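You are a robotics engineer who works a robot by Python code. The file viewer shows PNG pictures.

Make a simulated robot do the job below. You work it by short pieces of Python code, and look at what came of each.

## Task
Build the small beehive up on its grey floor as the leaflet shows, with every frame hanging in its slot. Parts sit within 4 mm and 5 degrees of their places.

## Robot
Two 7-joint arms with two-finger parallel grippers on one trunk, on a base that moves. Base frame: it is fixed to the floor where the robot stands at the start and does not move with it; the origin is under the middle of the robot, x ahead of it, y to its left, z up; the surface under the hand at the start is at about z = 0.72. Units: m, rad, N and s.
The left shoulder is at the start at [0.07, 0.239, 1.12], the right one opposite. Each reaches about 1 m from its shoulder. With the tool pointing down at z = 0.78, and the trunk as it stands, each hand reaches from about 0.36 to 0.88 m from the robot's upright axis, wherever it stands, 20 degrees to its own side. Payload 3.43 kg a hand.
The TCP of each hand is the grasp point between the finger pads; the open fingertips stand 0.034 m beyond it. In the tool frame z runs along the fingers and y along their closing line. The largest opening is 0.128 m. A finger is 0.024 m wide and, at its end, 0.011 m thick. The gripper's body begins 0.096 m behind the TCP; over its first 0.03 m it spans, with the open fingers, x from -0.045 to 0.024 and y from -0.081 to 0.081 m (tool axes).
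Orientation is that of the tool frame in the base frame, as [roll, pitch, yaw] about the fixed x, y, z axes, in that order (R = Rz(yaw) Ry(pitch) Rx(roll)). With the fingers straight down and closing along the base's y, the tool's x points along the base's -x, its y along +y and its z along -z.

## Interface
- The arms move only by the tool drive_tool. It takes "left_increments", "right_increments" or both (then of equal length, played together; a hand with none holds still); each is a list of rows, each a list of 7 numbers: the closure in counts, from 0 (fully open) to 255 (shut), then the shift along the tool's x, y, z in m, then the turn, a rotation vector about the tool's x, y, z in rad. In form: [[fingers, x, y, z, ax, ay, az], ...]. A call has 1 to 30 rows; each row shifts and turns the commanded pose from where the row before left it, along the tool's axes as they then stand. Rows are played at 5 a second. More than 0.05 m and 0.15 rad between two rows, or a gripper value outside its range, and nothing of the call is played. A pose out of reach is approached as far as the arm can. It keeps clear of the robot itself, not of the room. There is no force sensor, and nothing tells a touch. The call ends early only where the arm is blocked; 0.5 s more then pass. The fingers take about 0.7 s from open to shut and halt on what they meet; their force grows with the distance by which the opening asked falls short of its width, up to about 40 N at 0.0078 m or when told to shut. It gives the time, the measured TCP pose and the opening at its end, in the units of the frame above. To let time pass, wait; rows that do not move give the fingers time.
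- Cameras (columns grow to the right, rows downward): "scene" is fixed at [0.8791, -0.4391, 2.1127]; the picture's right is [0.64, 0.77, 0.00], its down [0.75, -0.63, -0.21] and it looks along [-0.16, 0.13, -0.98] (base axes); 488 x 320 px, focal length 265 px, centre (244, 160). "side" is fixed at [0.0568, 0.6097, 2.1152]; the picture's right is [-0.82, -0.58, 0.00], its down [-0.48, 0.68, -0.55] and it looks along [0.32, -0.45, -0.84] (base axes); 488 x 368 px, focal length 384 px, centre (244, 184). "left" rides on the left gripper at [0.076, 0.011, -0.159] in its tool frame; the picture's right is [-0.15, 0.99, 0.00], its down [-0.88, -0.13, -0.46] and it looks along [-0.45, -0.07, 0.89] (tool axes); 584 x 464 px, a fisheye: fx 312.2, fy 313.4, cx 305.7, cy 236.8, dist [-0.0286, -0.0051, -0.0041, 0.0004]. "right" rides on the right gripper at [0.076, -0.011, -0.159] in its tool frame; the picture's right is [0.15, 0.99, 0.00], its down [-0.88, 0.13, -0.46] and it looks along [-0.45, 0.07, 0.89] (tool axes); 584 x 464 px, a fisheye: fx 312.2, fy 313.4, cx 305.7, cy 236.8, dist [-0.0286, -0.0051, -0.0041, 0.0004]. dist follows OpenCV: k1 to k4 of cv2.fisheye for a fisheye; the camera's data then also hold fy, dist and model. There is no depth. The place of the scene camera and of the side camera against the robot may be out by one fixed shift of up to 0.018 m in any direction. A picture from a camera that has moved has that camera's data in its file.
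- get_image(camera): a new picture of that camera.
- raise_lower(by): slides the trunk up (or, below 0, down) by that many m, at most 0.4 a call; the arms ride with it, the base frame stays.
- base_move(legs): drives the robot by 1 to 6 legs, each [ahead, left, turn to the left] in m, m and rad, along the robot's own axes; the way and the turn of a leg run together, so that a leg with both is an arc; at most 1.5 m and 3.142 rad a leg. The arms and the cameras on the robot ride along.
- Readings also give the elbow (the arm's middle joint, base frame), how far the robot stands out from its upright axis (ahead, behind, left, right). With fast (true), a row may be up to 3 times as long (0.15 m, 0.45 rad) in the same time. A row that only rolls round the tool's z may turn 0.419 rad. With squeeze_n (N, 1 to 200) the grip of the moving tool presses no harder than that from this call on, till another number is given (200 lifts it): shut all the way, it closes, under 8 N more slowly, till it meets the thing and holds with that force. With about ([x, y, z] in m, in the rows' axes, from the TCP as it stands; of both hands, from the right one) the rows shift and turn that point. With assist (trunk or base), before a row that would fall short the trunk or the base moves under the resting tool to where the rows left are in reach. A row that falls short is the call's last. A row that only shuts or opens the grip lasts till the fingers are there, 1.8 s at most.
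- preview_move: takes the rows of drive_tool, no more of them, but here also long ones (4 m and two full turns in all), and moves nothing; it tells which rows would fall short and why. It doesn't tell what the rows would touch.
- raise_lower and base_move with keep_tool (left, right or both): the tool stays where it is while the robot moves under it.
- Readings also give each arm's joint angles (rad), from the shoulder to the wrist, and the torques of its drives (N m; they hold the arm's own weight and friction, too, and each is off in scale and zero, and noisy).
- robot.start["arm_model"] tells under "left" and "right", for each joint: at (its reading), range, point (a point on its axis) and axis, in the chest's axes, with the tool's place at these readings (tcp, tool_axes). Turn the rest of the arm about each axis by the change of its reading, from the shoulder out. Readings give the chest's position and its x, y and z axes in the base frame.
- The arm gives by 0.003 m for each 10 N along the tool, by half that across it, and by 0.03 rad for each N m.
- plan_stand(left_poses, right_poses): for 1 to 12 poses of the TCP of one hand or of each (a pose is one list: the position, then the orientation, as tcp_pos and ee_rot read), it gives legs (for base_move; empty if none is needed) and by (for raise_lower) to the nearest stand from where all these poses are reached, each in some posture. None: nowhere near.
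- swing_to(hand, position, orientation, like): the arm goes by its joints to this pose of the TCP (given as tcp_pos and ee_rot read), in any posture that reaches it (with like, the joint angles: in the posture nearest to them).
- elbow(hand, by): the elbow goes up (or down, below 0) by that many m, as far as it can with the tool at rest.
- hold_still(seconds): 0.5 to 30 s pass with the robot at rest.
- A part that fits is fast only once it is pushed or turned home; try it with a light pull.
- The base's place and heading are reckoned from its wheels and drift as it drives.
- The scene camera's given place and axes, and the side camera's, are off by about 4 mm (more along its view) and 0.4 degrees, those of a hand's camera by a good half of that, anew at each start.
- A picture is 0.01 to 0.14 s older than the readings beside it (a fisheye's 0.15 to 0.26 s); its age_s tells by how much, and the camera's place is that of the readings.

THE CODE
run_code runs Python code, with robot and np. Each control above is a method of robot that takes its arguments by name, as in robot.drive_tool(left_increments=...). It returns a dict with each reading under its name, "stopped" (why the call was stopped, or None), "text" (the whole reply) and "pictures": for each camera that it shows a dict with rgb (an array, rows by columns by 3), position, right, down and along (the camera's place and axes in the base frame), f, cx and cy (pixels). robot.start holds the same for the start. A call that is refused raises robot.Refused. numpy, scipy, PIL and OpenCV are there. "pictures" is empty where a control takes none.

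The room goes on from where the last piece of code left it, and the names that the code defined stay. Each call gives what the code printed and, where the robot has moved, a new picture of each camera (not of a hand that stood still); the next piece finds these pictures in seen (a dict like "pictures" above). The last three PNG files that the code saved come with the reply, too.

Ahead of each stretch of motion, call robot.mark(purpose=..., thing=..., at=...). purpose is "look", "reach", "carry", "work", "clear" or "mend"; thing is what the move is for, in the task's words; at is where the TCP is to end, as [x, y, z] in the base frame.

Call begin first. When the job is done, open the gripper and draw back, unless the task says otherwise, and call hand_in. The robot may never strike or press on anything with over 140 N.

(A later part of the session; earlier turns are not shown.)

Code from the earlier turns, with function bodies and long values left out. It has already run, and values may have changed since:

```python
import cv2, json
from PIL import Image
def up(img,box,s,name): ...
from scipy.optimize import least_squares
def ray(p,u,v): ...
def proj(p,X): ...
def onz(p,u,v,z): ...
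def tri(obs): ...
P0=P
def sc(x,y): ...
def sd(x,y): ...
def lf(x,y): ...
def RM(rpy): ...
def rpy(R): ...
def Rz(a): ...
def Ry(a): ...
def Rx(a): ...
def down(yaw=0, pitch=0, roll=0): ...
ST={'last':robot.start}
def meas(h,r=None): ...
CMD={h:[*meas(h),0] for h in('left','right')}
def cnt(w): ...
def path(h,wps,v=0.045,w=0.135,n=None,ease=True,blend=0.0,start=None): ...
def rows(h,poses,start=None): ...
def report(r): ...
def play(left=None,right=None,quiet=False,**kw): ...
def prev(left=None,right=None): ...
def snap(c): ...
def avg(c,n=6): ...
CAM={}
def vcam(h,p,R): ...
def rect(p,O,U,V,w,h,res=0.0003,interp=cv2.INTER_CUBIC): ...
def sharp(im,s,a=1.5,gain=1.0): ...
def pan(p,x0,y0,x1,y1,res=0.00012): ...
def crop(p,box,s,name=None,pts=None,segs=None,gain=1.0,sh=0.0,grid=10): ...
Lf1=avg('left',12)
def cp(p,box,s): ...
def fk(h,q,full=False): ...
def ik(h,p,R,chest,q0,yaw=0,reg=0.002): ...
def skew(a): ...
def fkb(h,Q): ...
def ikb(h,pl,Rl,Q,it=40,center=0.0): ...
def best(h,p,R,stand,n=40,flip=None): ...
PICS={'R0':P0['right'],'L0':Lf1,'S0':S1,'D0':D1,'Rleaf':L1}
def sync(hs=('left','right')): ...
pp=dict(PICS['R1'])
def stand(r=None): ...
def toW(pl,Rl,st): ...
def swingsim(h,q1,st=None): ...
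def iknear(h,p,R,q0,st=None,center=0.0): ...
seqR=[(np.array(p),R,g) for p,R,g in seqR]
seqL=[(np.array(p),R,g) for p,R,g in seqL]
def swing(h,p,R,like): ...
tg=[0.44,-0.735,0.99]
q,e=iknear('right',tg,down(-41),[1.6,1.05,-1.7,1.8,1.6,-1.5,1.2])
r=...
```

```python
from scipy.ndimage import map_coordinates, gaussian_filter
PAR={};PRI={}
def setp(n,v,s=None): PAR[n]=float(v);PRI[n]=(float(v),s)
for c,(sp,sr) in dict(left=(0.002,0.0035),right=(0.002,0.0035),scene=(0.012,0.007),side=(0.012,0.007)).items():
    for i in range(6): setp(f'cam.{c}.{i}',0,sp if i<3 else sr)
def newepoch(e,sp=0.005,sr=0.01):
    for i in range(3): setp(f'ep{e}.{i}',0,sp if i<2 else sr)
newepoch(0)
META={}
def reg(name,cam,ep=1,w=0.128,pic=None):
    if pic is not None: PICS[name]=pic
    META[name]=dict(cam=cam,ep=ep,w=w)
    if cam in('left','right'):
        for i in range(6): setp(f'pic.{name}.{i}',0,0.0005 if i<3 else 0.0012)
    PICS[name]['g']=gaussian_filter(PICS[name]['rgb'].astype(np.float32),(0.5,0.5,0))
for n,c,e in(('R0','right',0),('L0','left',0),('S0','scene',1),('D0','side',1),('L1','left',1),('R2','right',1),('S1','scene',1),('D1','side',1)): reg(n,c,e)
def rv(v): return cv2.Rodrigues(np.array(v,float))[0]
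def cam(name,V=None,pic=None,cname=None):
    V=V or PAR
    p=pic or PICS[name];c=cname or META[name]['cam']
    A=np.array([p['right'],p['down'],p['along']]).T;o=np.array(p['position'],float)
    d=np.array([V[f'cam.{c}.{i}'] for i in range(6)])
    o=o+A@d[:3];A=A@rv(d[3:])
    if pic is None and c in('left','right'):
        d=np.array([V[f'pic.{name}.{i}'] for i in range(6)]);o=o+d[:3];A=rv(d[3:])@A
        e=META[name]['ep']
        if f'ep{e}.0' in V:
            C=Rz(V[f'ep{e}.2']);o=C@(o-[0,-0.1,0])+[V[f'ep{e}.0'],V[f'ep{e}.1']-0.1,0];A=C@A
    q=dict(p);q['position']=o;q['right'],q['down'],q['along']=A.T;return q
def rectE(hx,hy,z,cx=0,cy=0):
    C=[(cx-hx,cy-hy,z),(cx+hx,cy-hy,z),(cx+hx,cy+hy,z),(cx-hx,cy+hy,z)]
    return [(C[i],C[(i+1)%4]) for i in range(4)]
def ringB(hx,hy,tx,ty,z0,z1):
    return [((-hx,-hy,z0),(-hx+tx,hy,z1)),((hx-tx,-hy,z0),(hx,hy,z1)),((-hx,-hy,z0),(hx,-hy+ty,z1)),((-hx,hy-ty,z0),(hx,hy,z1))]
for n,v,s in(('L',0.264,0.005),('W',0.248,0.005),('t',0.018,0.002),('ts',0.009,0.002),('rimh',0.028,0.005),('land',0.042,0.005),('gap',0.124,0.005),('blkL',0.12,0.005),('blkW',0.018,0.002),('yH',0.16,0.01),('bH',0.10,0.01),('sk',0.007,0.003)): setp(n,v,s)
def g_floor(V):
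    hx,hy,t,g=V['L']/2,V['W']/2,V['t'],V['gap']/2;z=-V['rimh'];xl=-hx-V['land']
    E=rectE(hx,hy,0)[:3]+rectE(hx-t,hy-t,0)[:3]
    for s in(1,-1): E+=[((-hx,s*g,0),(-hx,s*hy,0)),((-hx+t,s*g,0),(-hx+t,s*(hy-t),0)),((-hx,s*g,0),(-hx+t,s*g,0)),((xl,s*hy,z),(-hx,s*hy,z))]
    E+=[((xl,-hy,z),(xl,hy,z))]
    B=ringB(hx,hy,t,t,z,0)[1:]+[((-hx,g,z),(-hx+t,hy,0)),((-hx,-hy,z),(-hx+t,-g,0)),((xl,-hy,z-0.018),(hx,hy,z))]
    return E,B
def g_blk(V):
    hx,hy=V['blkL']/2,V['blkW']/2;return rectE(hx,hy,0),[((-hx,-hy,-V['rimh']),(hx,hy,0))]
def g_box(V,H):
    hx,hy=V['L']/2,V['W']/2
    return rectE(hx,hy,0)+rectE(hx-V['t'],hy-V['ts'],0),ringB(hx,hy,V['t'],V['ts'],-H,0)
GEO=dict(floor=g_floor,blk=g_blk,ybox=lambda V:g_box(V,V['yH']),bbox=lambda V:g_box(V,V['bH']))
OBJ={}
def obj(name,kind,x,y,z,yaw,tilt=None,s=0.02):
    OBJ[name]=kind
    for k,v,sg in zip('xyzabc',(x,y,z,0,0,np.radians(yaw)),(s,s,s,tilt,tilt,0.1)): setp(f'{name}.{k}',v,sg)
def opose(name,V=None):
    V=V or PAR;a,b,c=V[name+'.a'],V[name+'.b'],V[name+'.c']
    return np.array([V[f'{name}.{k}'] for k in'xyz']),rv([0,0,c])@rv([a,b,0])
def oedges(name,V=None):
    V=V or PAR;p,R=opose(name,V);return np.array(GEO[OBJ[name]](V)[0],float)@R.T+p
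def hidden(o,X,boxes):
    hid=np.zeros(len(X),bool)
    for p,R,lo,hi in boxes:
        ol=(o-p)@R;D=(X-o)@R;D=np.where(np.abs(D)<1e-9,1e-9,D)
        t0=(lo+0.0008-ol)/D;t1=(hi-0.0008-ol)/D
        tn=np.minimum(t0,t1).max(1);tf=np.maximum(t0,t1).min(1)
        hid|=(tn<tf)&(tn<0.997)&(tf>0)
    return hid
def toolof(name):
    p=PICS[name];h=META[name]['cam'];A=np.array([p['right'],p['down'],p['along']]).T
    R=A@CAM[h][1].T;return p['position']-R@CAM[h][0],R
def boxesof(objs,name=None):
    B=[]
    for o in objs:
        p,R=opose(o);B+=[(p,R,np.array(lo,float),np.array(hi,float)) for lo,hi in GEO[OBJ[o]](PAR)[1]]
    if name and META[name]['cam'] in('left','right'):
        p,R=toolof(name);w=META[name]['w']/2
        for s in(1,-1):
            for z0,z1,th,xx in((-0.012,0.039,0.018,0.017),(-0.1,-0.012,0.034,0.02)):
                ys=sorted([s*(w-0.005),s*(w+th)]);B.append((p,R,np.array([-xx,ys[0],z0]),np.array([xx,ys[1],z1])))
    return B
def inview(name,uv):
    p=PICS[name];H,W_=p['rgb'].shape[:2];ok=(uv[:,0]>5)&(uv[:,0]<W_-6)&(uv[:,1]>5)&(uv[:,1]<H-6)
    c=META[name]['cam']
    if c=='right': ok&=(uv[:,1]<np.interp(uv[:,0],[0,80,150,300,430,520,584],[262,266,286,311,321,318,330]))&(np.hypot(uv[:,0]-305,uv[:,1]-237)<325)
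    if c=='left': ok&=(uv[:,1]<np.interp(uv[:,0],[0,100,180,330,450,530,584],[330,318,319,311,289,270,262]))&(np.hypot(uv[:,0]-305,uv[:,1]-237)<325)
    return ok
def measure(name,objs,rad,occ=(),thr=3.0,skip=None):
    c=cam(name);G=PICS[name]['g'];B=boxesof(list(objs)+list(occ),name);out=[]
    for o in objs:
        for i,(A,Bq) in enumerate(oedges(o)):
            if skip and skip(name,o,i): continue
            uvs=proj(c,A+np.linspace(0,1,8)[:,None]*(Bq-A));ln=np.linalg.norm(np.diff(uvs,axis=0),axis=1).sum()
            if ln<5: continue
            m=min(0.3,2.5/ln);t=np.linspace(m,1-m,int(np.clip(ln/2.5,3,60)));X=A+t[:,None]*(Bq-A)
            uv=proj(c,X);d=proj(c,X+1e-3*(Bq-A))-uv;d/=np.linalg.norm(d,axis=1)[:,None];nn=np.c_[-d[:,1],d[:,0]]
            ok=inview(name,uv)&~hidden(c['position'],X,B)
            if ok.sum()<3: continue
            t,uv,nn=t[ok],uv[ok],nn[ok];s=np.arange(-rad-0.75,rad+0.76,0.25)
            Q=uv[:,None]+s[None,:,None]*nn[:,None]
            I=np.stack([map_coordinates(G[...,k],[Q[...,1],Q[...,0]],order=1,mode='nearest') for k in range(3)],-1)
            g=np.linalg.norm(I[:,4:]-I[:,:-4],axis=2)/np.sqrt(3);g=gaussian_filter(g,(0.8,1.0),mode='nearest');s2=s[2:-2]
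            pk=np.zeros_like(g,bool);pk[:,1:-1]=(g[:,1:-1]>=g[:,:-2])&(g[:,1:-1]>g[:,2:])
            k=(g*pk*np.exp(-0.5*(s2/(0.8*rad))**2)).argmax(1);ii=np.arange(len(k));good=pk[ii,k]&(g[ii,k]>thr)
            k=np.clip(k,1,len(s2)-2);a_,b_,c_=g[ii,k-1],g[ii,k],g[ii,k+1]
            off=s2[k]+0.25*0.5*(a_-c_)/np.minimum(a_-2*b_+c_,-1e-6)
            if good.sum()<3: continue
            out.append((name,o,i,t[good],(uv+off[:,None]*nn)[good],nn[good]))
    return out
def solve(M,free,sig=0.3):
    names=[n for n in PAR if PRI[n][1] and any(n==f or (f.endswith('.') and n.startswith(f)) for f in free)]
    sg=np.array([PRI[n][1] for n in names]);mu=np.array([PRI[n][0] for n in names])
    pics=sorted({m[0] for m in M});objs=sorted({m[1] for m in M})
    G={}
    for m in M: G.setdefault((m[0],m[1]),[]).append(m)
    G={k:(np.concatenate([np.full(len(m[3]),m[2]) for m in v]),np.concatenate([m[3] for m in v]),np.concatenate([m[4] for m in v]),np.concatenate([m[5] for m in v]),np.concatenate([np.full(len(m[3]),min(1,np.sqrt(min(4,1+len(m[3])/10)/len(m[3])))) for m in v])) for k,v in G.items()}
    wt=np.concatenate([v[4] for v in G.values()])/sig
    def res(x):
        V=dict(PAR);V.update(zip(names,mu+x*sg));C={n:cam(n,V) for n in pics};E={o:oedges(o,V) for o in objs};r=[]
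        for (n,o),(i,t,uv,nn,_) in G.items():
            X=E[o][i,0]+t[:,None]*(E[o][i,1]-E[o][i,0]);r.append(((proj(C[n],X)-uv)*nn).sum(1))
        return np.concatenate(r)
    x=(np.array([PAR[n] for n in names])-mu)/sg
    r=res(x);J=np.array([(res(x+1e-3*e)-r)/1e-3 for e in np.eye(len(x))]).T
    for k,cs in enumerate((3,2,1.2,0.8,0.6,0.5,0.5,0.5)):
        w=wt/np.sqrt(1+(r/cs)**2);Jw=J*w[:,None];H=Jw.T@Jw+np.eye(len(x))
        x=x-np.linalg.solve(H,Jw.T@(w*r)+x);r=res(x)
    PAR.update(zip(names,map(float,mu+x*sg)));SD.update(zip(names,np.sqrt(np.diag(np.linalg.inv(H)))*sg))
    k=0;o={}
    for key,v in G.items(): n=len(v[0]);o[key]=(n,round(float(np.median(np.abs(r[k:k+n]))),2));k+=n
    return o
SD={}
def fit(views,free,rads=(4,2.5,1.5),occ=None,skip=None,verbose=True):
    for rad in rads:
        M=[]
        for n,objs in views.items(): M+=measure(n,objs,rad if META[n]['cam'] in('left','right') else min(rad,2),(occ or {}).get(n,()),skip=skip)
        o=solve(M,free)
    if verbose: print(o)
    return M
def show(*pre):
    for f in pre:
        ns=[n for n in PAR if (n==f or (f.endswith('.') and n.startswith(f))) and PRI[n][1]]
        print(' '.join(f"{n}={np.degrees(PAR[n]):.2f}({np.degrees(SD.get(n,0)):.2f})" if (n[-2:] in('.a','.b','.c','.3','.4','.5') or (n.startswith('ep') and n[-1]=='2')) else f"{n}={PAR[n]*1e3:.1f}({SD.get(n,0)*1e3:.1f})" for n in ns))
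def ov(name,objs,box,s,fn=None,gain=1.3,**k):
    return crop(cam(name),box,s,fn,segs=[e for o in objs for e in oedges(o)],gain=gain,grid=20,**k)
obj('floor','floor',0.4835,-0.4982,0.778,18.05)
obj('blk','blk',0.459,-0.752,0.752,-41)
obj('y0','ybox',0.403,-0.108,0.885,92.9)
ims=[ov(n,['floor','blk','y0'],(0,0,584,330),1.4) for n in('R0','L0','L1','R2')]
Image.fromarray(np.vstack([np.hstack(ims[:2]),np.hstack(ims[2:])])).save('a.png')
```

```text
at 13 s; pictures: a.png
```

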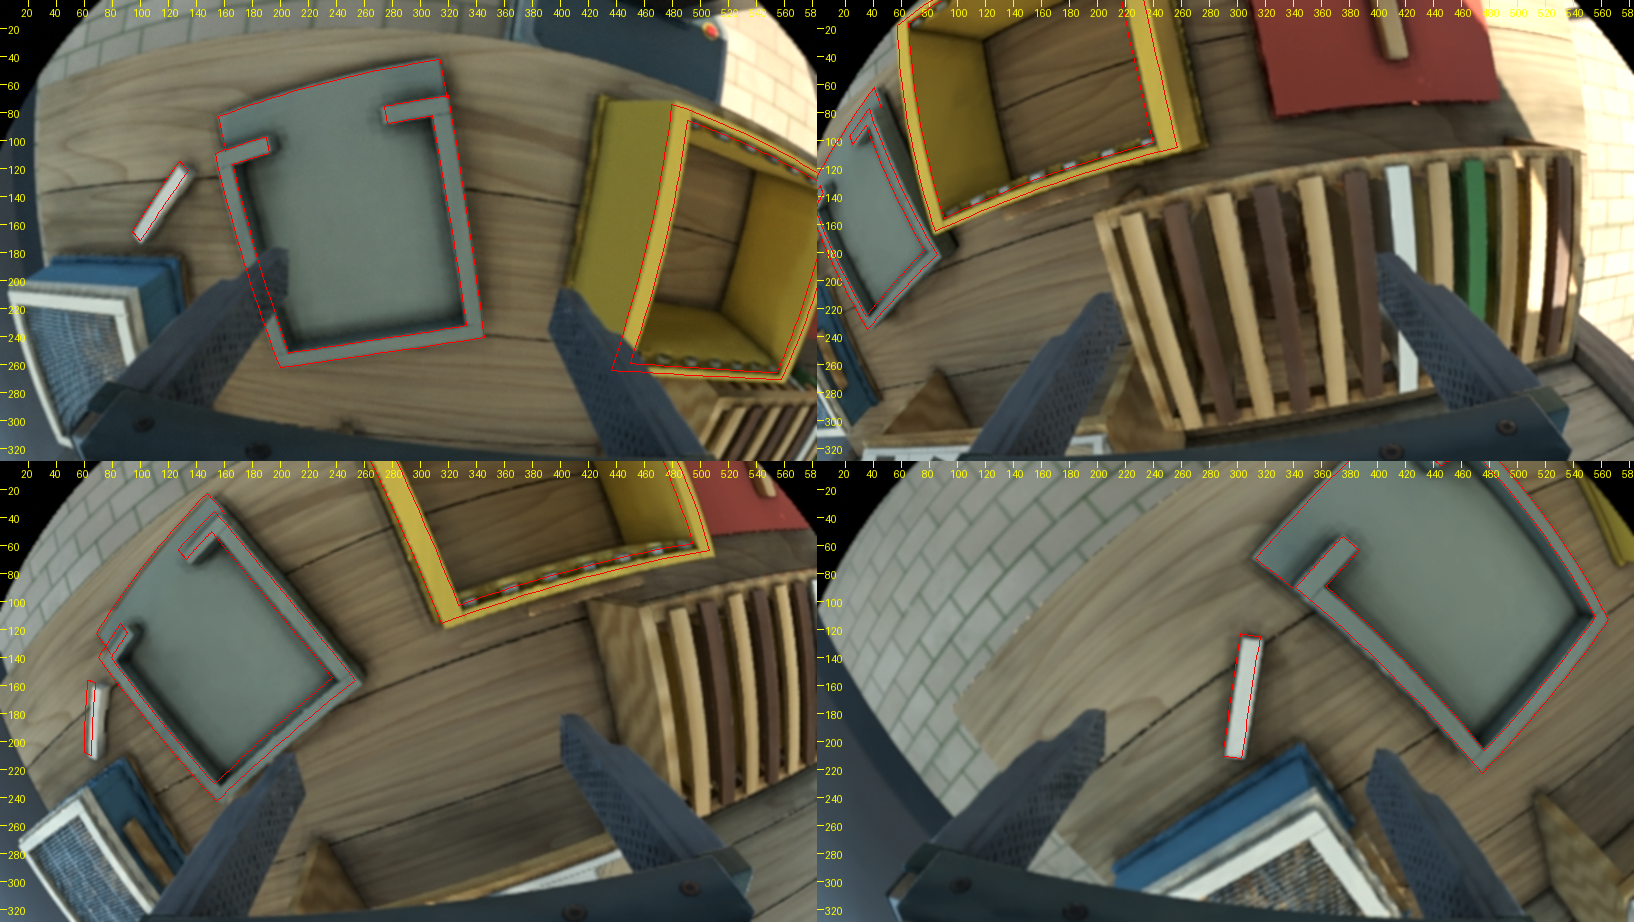

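```python
def solvepts(PT,free,sig=0.7):
    names=[n for n in PAR if PRI[n][1] and any(n==f or (f.endswith('.') and n.startswith(f)) for f in free)]
    sg=np.array([PRI[n][1] for n in names]);mu=np.array([PRI[n][0] for n in names])
    def res(x):
        V=dict(PAR);V.update(zip(names,mu+x*sg));r=[]
        for n,o,f,uv in PT:
            p,R=opose(o,V);r+=list((proj(cam(n,V),p+R@np.array(f(V),float))-uv)/sig)
        return np.r_[r,x]
    s=least_squares(res,(np.array([PAR[n] for n in names])-mu)/sg,loss='soft_l1',f_scale=2)
    PAR.update(zip(names,map(float,mu+s.x*sg)));print(np.round(s.fun[:2*len(PT)].reshape(-1,2)*sig,1).tolist())
def cor(sx,sy): return lambda V:(sx*V['L']/2,sy*V['W']/2,0)
a=cp(P0['right'],(80,30),5);c=cp(Lf1,(30,0),5.5)
PT=[('R0','floor',cor(-1,1),a(1200,190)[1:]),('R0','floor',cor(-1,-1),a(366,403)[1:]),('R0','floor',cor(1,1),a(1330,1056)[1:]),('R0','floor',cor(1,-1),a(598,1165)[1:]),
('L0','y0',cor(-1,1),c(147,100)[1:]),('L0','y0',cor(-1,-1),c(298,924)[1:]),('L0','y0',cor(1,-1),c(1270,594)[1:]),('L0','floor',cor(1,1),c(324,1012)[1:]),
('L1','y0',cor(-1,-1),(318,120)),('L1','y0',cor(1,-1),(510,68)),('L1','floor',cor(1,1),(259,156)),('L1','floor',cor(1,-1),(160,243)),('L1','floor',cor(-1,-1),(76,141)),
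('R0','y0',cor(-1,1),(483,72)),('R0','y0',cor(1,-1),(562,273)),('R2','floor',cor(1,1),(564,110)),('R2','floor',cor(1,-1),(473,220)),('R2','floor',cor(-1,-1),(341,90))]
CF=['cam.left.','cam.right.','pic.','ep0.']
solvepts(PT,CF+['floor.','y0.','L','W'])
views={'R0':['floor','blk','y0'],'L0':['floor','y0'],'L1':['floor','y0'],'R2':['floor','blk']}
fr=CF+['floor.','y0.','blk.','L','W','t','ts','rimh','land','gap','blkL','blkW']
M=fit(views,fr)
show('cam.left.','cam.right.','ep0.','floor.','y0.','blk.','L','W','t','ts','rimh','land','gap','blkL','blkW')
ims=[ov(n,['floor','blk','y0'],(0,0,584,330),1.4) for n in('R0','L0','L1','R2')]
Image.fromarray(np.vstack([np.hstack(ims[:2]),np.hstack(ims[2:])])).save('a.png')
ov('R2',['floor','blk'],(200,30,460,330),5,'b.png')
```

```text
[[-0.4, 0.4], [0.2, -0.1], [0.3, -0.7], [0.8, -0.0], [0.2, 0.1], [0.1, 0.5], [-0.6, 0.3], [1.6, -1.7], [0.5, -0.4], [0.5, -0.6], [-0.1, 1.1], [-0.8, -0.1], [-1.2, 0.1], [0.0, -0.3], [-1.1, 0.1], [-0.4, 0.7], [0.8, 0.9], [-0.2, -0.5]]
{('R0', 'floor'): (441, 0.11), ('R0', 'blk'): (25, 0.41), ('R0', 'y0'): (254, 0.09), ('L0', 'floor'): (232, 0.11), ('L0', 'y0'): (298, 0.1), ('L1', 'floor'): (393, 0.08), ('L1', 'y0'): (230, 0.1), ('R2', 'floor'): (404, 0.11), ('R2', 'blk'): (27, 0.24)}
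cam.left.0=-1.6(1.8) cam.left.1=-0.7(1.5) cam.left.2=-2.2(1.5) cam.left.3=0.18(0.09) cam.left.4=0.09(0.08) cam.left.5=0.07(0.12)
cam.right.0=3.9(1.4) cam.right.1=-0.1(1.4) cam.right.2=1.8(1.4) cam.right.3=-0.11(0.10) cam.right.4=-0.18(0.09) cam.right.5=-0.00(0.12)
ep0.0=1.3(1.1) ep0.1=0.4(1.6) ep0.2=0.02(0.08)
floor.x=487.5(1.4) floor.y=-496.3(1.4) floor.z=772.3(2.2) floor.c=18.10(0.13)
y0.x=403.8(1.7) y0.y=-104.8(2.2) y0.z=890.2(1.9) y0.c=92.69(0.14)
blk.x=461.6(1.6) blk.y=-753.4(1.8) blk.z=753.5(2.5) blk.c=-42.10(0.53)
L=266.8(1.0)
W=251.0(0.9)
t=18.1(0.1)
ts=9.5(0.1)
rimh=28.0(0.5)
land=44.6(0.3)
gap=119.8(0.6)
blkL=116.4(0.7)
blkW=18.0(2.0)
at 13 s; pictures: a.png, b.png
```

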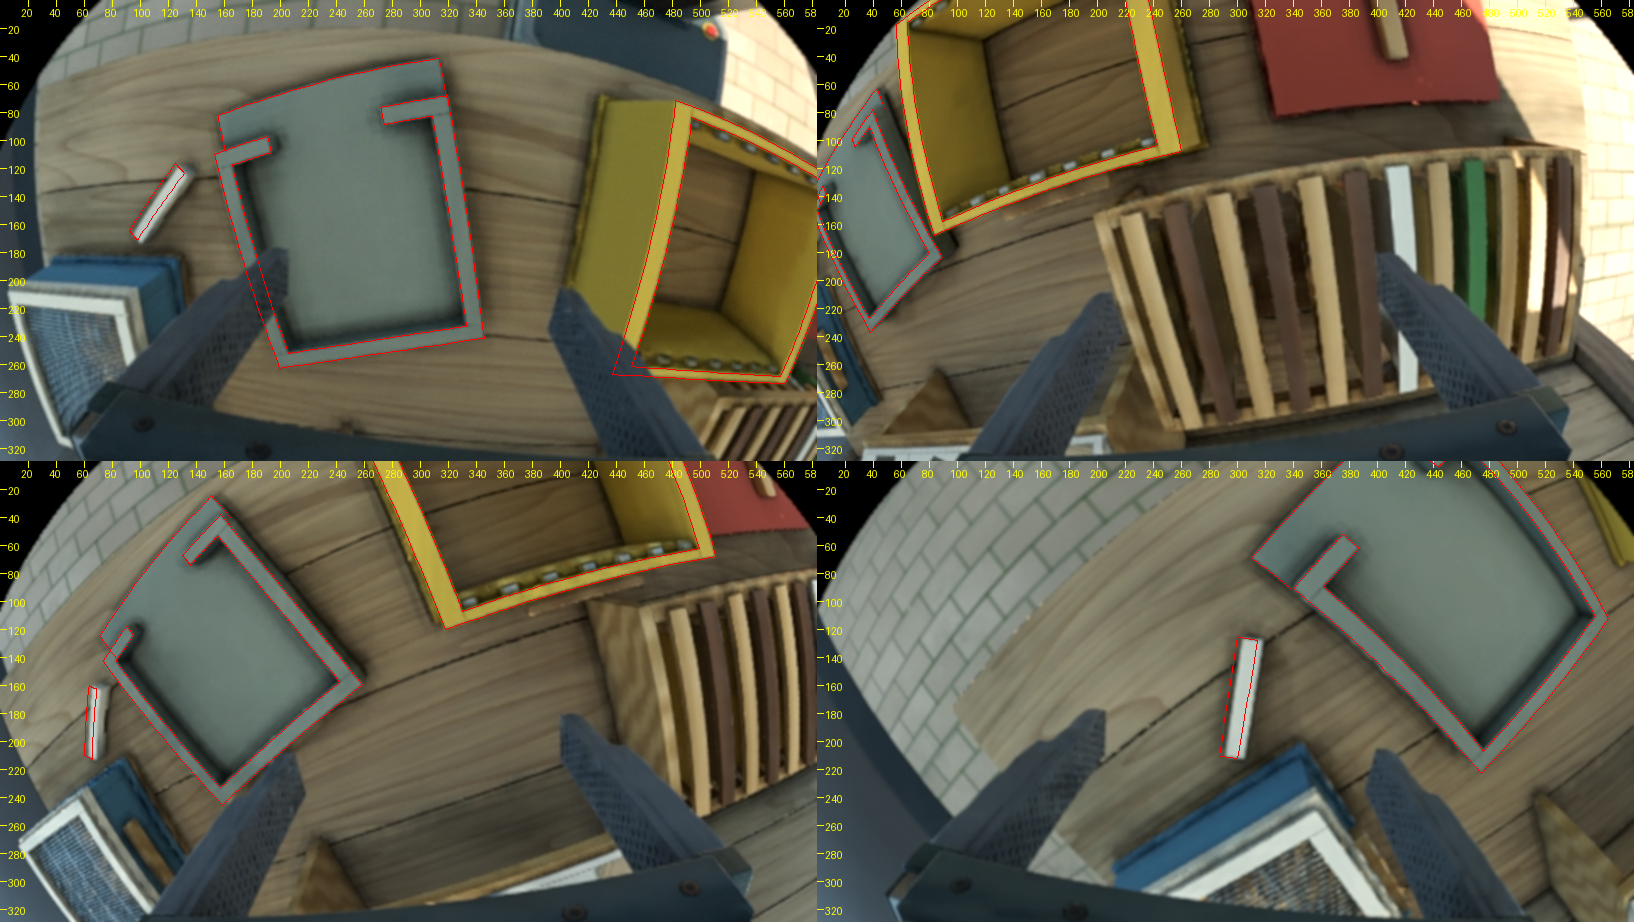

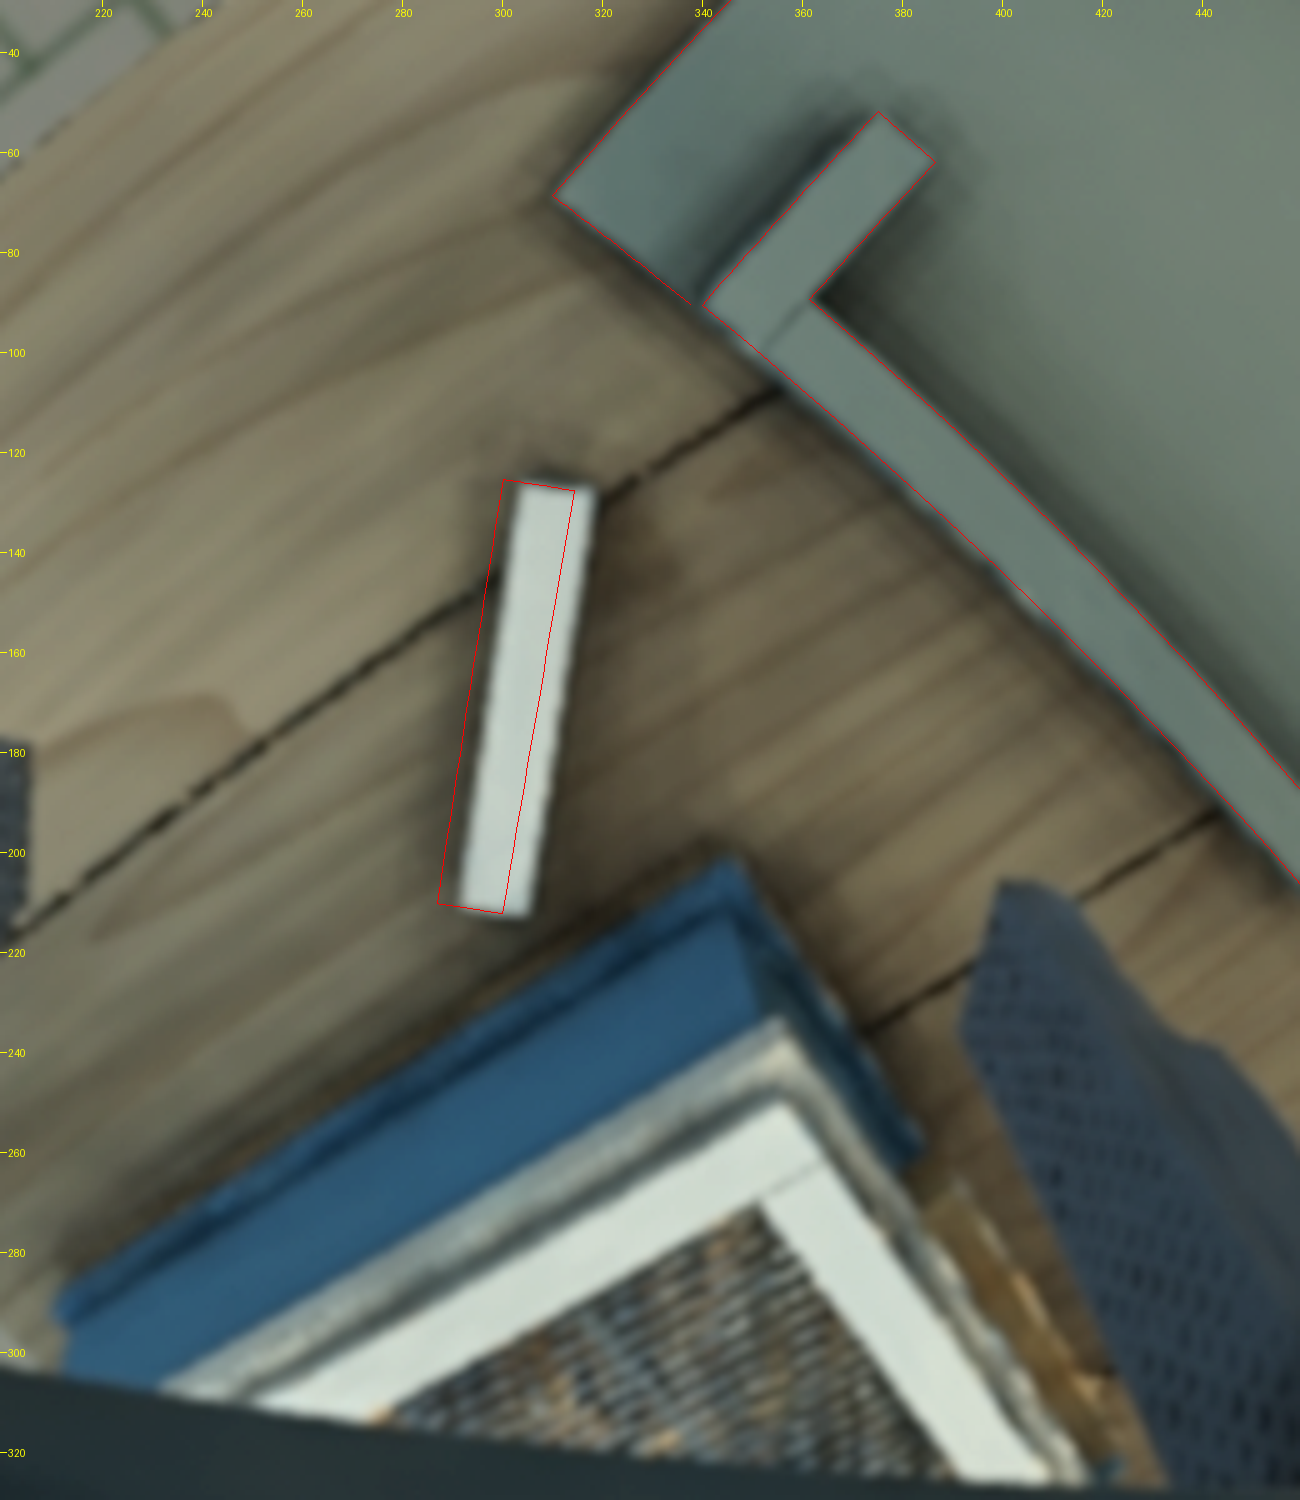

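```python
a2=cp(PICS['R2'],(200,30),5)
def bc(sx,sy): return lambda V:(sx*V['blkL']/2,sy*V['blkW']/2,0)
PT=[('R2','blk',bc(-1,-1),a2(520,483)[1:]),('R2','blk',bc(-1,1),a2(596,490)[1:]),('R2','blk',bc(1,-1),a2(459,908)[1:]),('R2','blk',bc(1,1),a2(528,917)[1:]),
('R0','blk',bc(-1,-1),a(240,443)[1:]),('R0','blk',bc(-1,1),a(268,466)[1:]),('R0','blk',bc(1,-1),a(74,690)[1:]),('R0','blk',bc(1,1),a(103,723)[1:])]
solvepts(PT,['blk.','blkL','blkW'])
def g_ring(V,H):
    hx,hy=V['L']/2,V['W']/2
    return rectE(hx,hy,0)+rectE(hx-V['t'],hy-V['t'],0),ringB(hx,hy,V['t'],V['t'],-H,0)
GEO['ring']=lambda V:g_ring(V,0.012)
obj('e0','ring',0.68,-0.83,0.87,1)
PT=[('R2','e0',cor(-1,1),a2(783,1098)[1:]),('R0','e0',cor(-1,1),a(45,925)[1:]),('R0','e0',cor(-1,-1),(6.5,208.5)),('R0','e0',cor(1,-1),(43,317)),('L1','e0',cor(-1,-1),(13,272)),('L1','e0',cor(1,-1),(75,358))]
solvepts(PT,['e0.'])
views={'R0':['floor','blk','y0','e0'],'L0':['floor','y0'],'L1':['floor','y0','blk','e0'],'R2':['floor','blk','e0']}
fr=CF+['floor.','y0.','blk.','e0.','L','W','t','ts','rimh','land','gap','blkL','blkW']
M=fit(views,fr,rads=(2.5,1.5))
show('cam.left.','cam.right.','ep0.','floor.','y0.','blk.','e0.','L','W','t','ts','rimh','land','gap','blkL','blkW')
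ims=[ov(n,['floor','blk','y0','e0'],(0,0,584,370),1.4) for n in('R0','L0','L1','R2')]
Image.fromarray(np.vstack([np.hstack(ims[:2]),np.hstack(ims[2:])])).save('a.png')
def fingersegs(name,w=0.128):
    p,R=toolof(name);S=[]
    for s in(1,-1):
        for x in(0.012,-0.012): S.append((p+R@[x,s*w/2,0.034],p+R@[x,s*w/2,-0.06]))
        S+=[(p+R@np.array(A),p+R@np.array(B)) for A,B in rectE(0.012,0.0055,0.034,0,s*(w/2+0.0055))]
    return S
ims=[crop(cam(n),(100,150,520,330),3.6,segs=fingersegs(n),gain=1.8,sh=0.7,grid=20) for n in('R2','L1')]
Image.fromarray(np.vstack(ims)).save('b.png')
```

```text
[[0.2, -0.6], [-0.6, 0.0], [0.5, 0.3], [-0.1, 0.2], [-0.4, -0.4], [0.4, 2.0], [0.0, -0.4], [0.1, -0.4]]
[[0.4, -0.1], [-0.0, -0.4], [-0.5, -0.6], [-0.4, -0.5], [0.8, 2.9], [0.2, 0.0]]
{('R0', 'floor'): (439, 0.11), ('R0', 'blk'): (50, 0.06), ('R0', 'y0'): (256, 0.1), ('R0', 'e0'): (98, 0.16), ('L0', 'floor'): (231, 0.11), ('L0', 'y0'): (298, 0.1), ('L1', 'floor'): (393, 0.09), ('L1', 'y0'): (230, 0.11), ('L1', 'blk'): (46, 0.1), ('L1', 'e0'): (130, 0.2), ('R2', 'floor'): (401, 0.11), ('R2', 'blk'): (79, 0.05), ('R2', 'e0'): (103, 0.13)}
cam.left.0=-1.5(1.8) cam.left.1=-0.8(1.5) cam.left.2=-2.2(1.5) cam.left.3=0.19(0.08) cam.left.4=0.07(0.08) cam.left.5=0.12(0.12)
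cam.right.0=4.0(1.4) cam.right.1=-0.2(1.3) cam.right.2=1.5(1.4) cam.right.3=-0.10(0.09) cam.right.4=-0.19(0.08) cam.right.5=-0.05(0.12)
ep0.0=1.5(1.0) ep0.1=1.1(1.5) ep0.2=-0.07(0.07)
floor.x=486.9(1.3) floor.y=-496.2(1.3) floor.z=772.2(2.1) floor.c=18.07(0.13)
y0.x=403.8(1.7) y0.y=-104.6(2.1) y0.z=890.1(1.8) y0.c=92.60(0.14)
blk.x=466.1(1.4) blk.y=-750.0(1.5) blk.z=749.8(2.3) blk.c=-41.26(0.24)
e0.x=681.4(1.6) e0.y=-851.9(1.8) e0.z=860.7(2.0) e0.c=2.68(0.17)
L=266.9(1.0)
W=251.1(0.9)
t=18.2(0.1)
ts=9.5(0.1)
rimh=28.2(0.5)
land=44.7(0.3)
gap=120.0(0.6)
blkL=117.8(0.6)
blkW=19.0(0.2)
at 13 s; pictures: a.png, b.png
```

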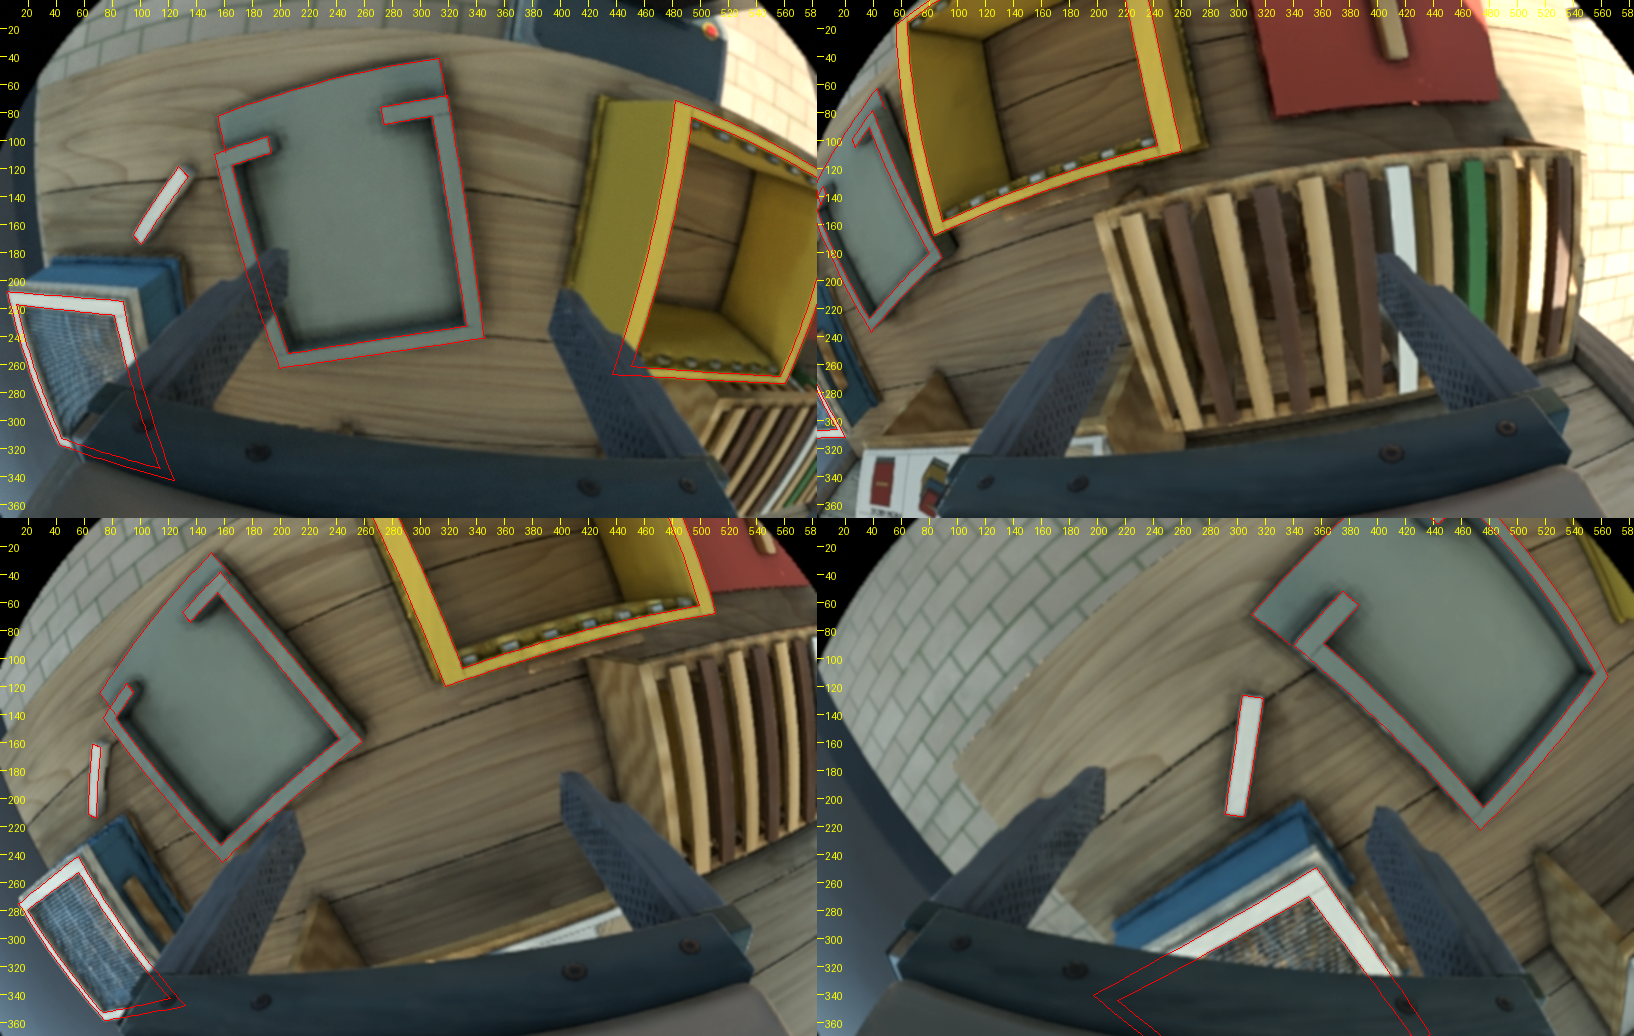

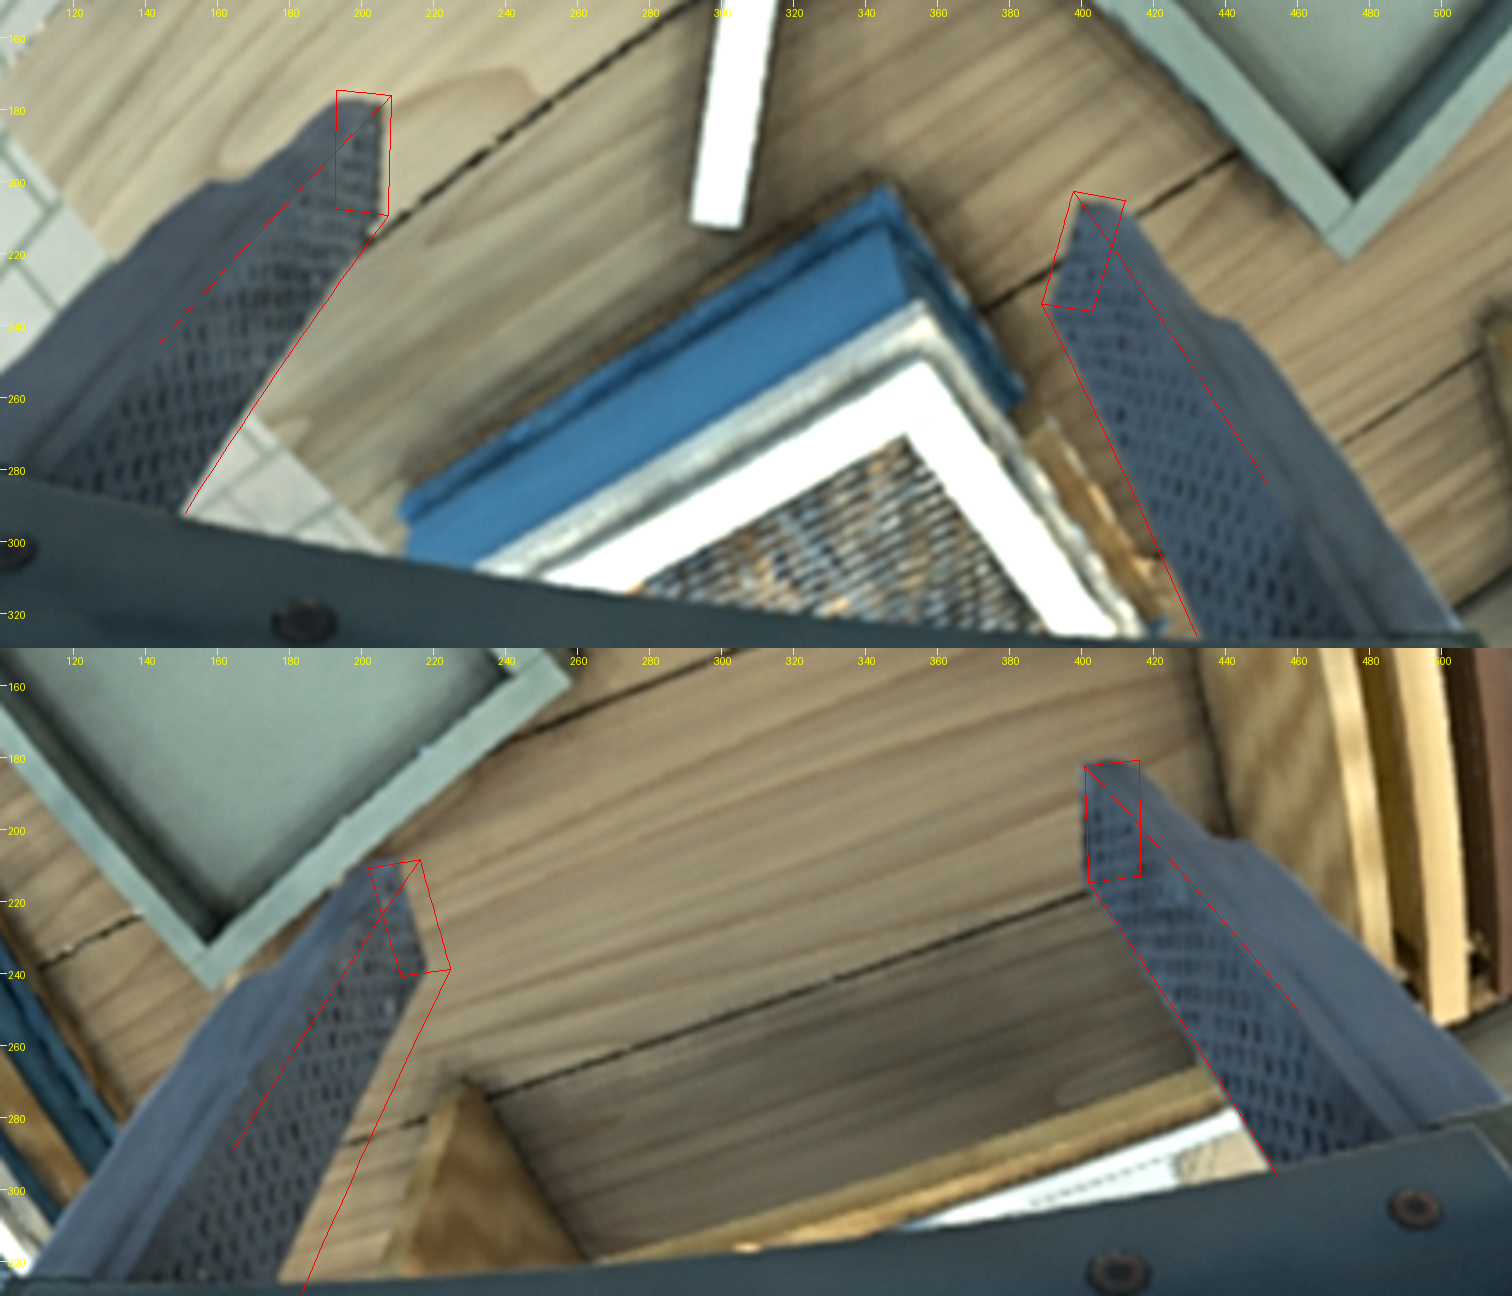

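```python
r=ST['last']
for h in('left','right'):
    p,R=meas(h);c=snap(h)
    print(h,R.T@(c['position']-p),(R.T@np.array([c['right'],c['down'],c['along']]).T).round(4).tolist())
    print(h,CAM[h][0],CAM[h][1].round(4).tolist())
print(r['pictures'].keys())
for h,c in r['pictures'].items():
    if h in CAM: p,R=meas(h);print('same reply',h,R.T@(c['position']-p),c['age_s'])
print(robot.get_image(camera='right').keys())
ims=[crop(PICS[n],b,11,gain=1.8,sh=0.5,grid=10) for n,b in(('R2',(165,165,225,230)),('R2',(380,190,440,255)),('L1',(175,195,235,260)),('L1',(385,170,445,235)))]
Image.fromarray(np.vstack([np.hstack(ims[:2]),np.hstack(ims[2:])])).save('a.png')
```

```text
left [ 0.0756  0.0101 -0.1602] [[-0.1459, -0.8809, -0.4503], [0.9892, -0.1298, -0.0668], [0.0003, -0.4553, 0.8904]]
left [ 0.077   0.0107 -0.1605] [[-0.1465, -0.8805, -0.451], [0.9892, -0.1293, -0.0687], [0.0021, -0.4562, 0.8899]]
right [ 0.0771 -0.0119 -0.1574] [[0.1477, -0.8807, -0.4497], [0.989, 0.1306, 0.0688], [-0.0019, -0.455, 0.8905]]
right [ 0.0755 -0.0119 -0.1593] [[0.1471, -0.88, -0.4517], [0.9891, 0.1312, 0.0665], [0.0008, -0.4566, 0.8898]]
dict_keys([])
dict_keys(['stopped', 'text', 'taken', 'pictures'])
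at 13 s; pictures: a.png
```

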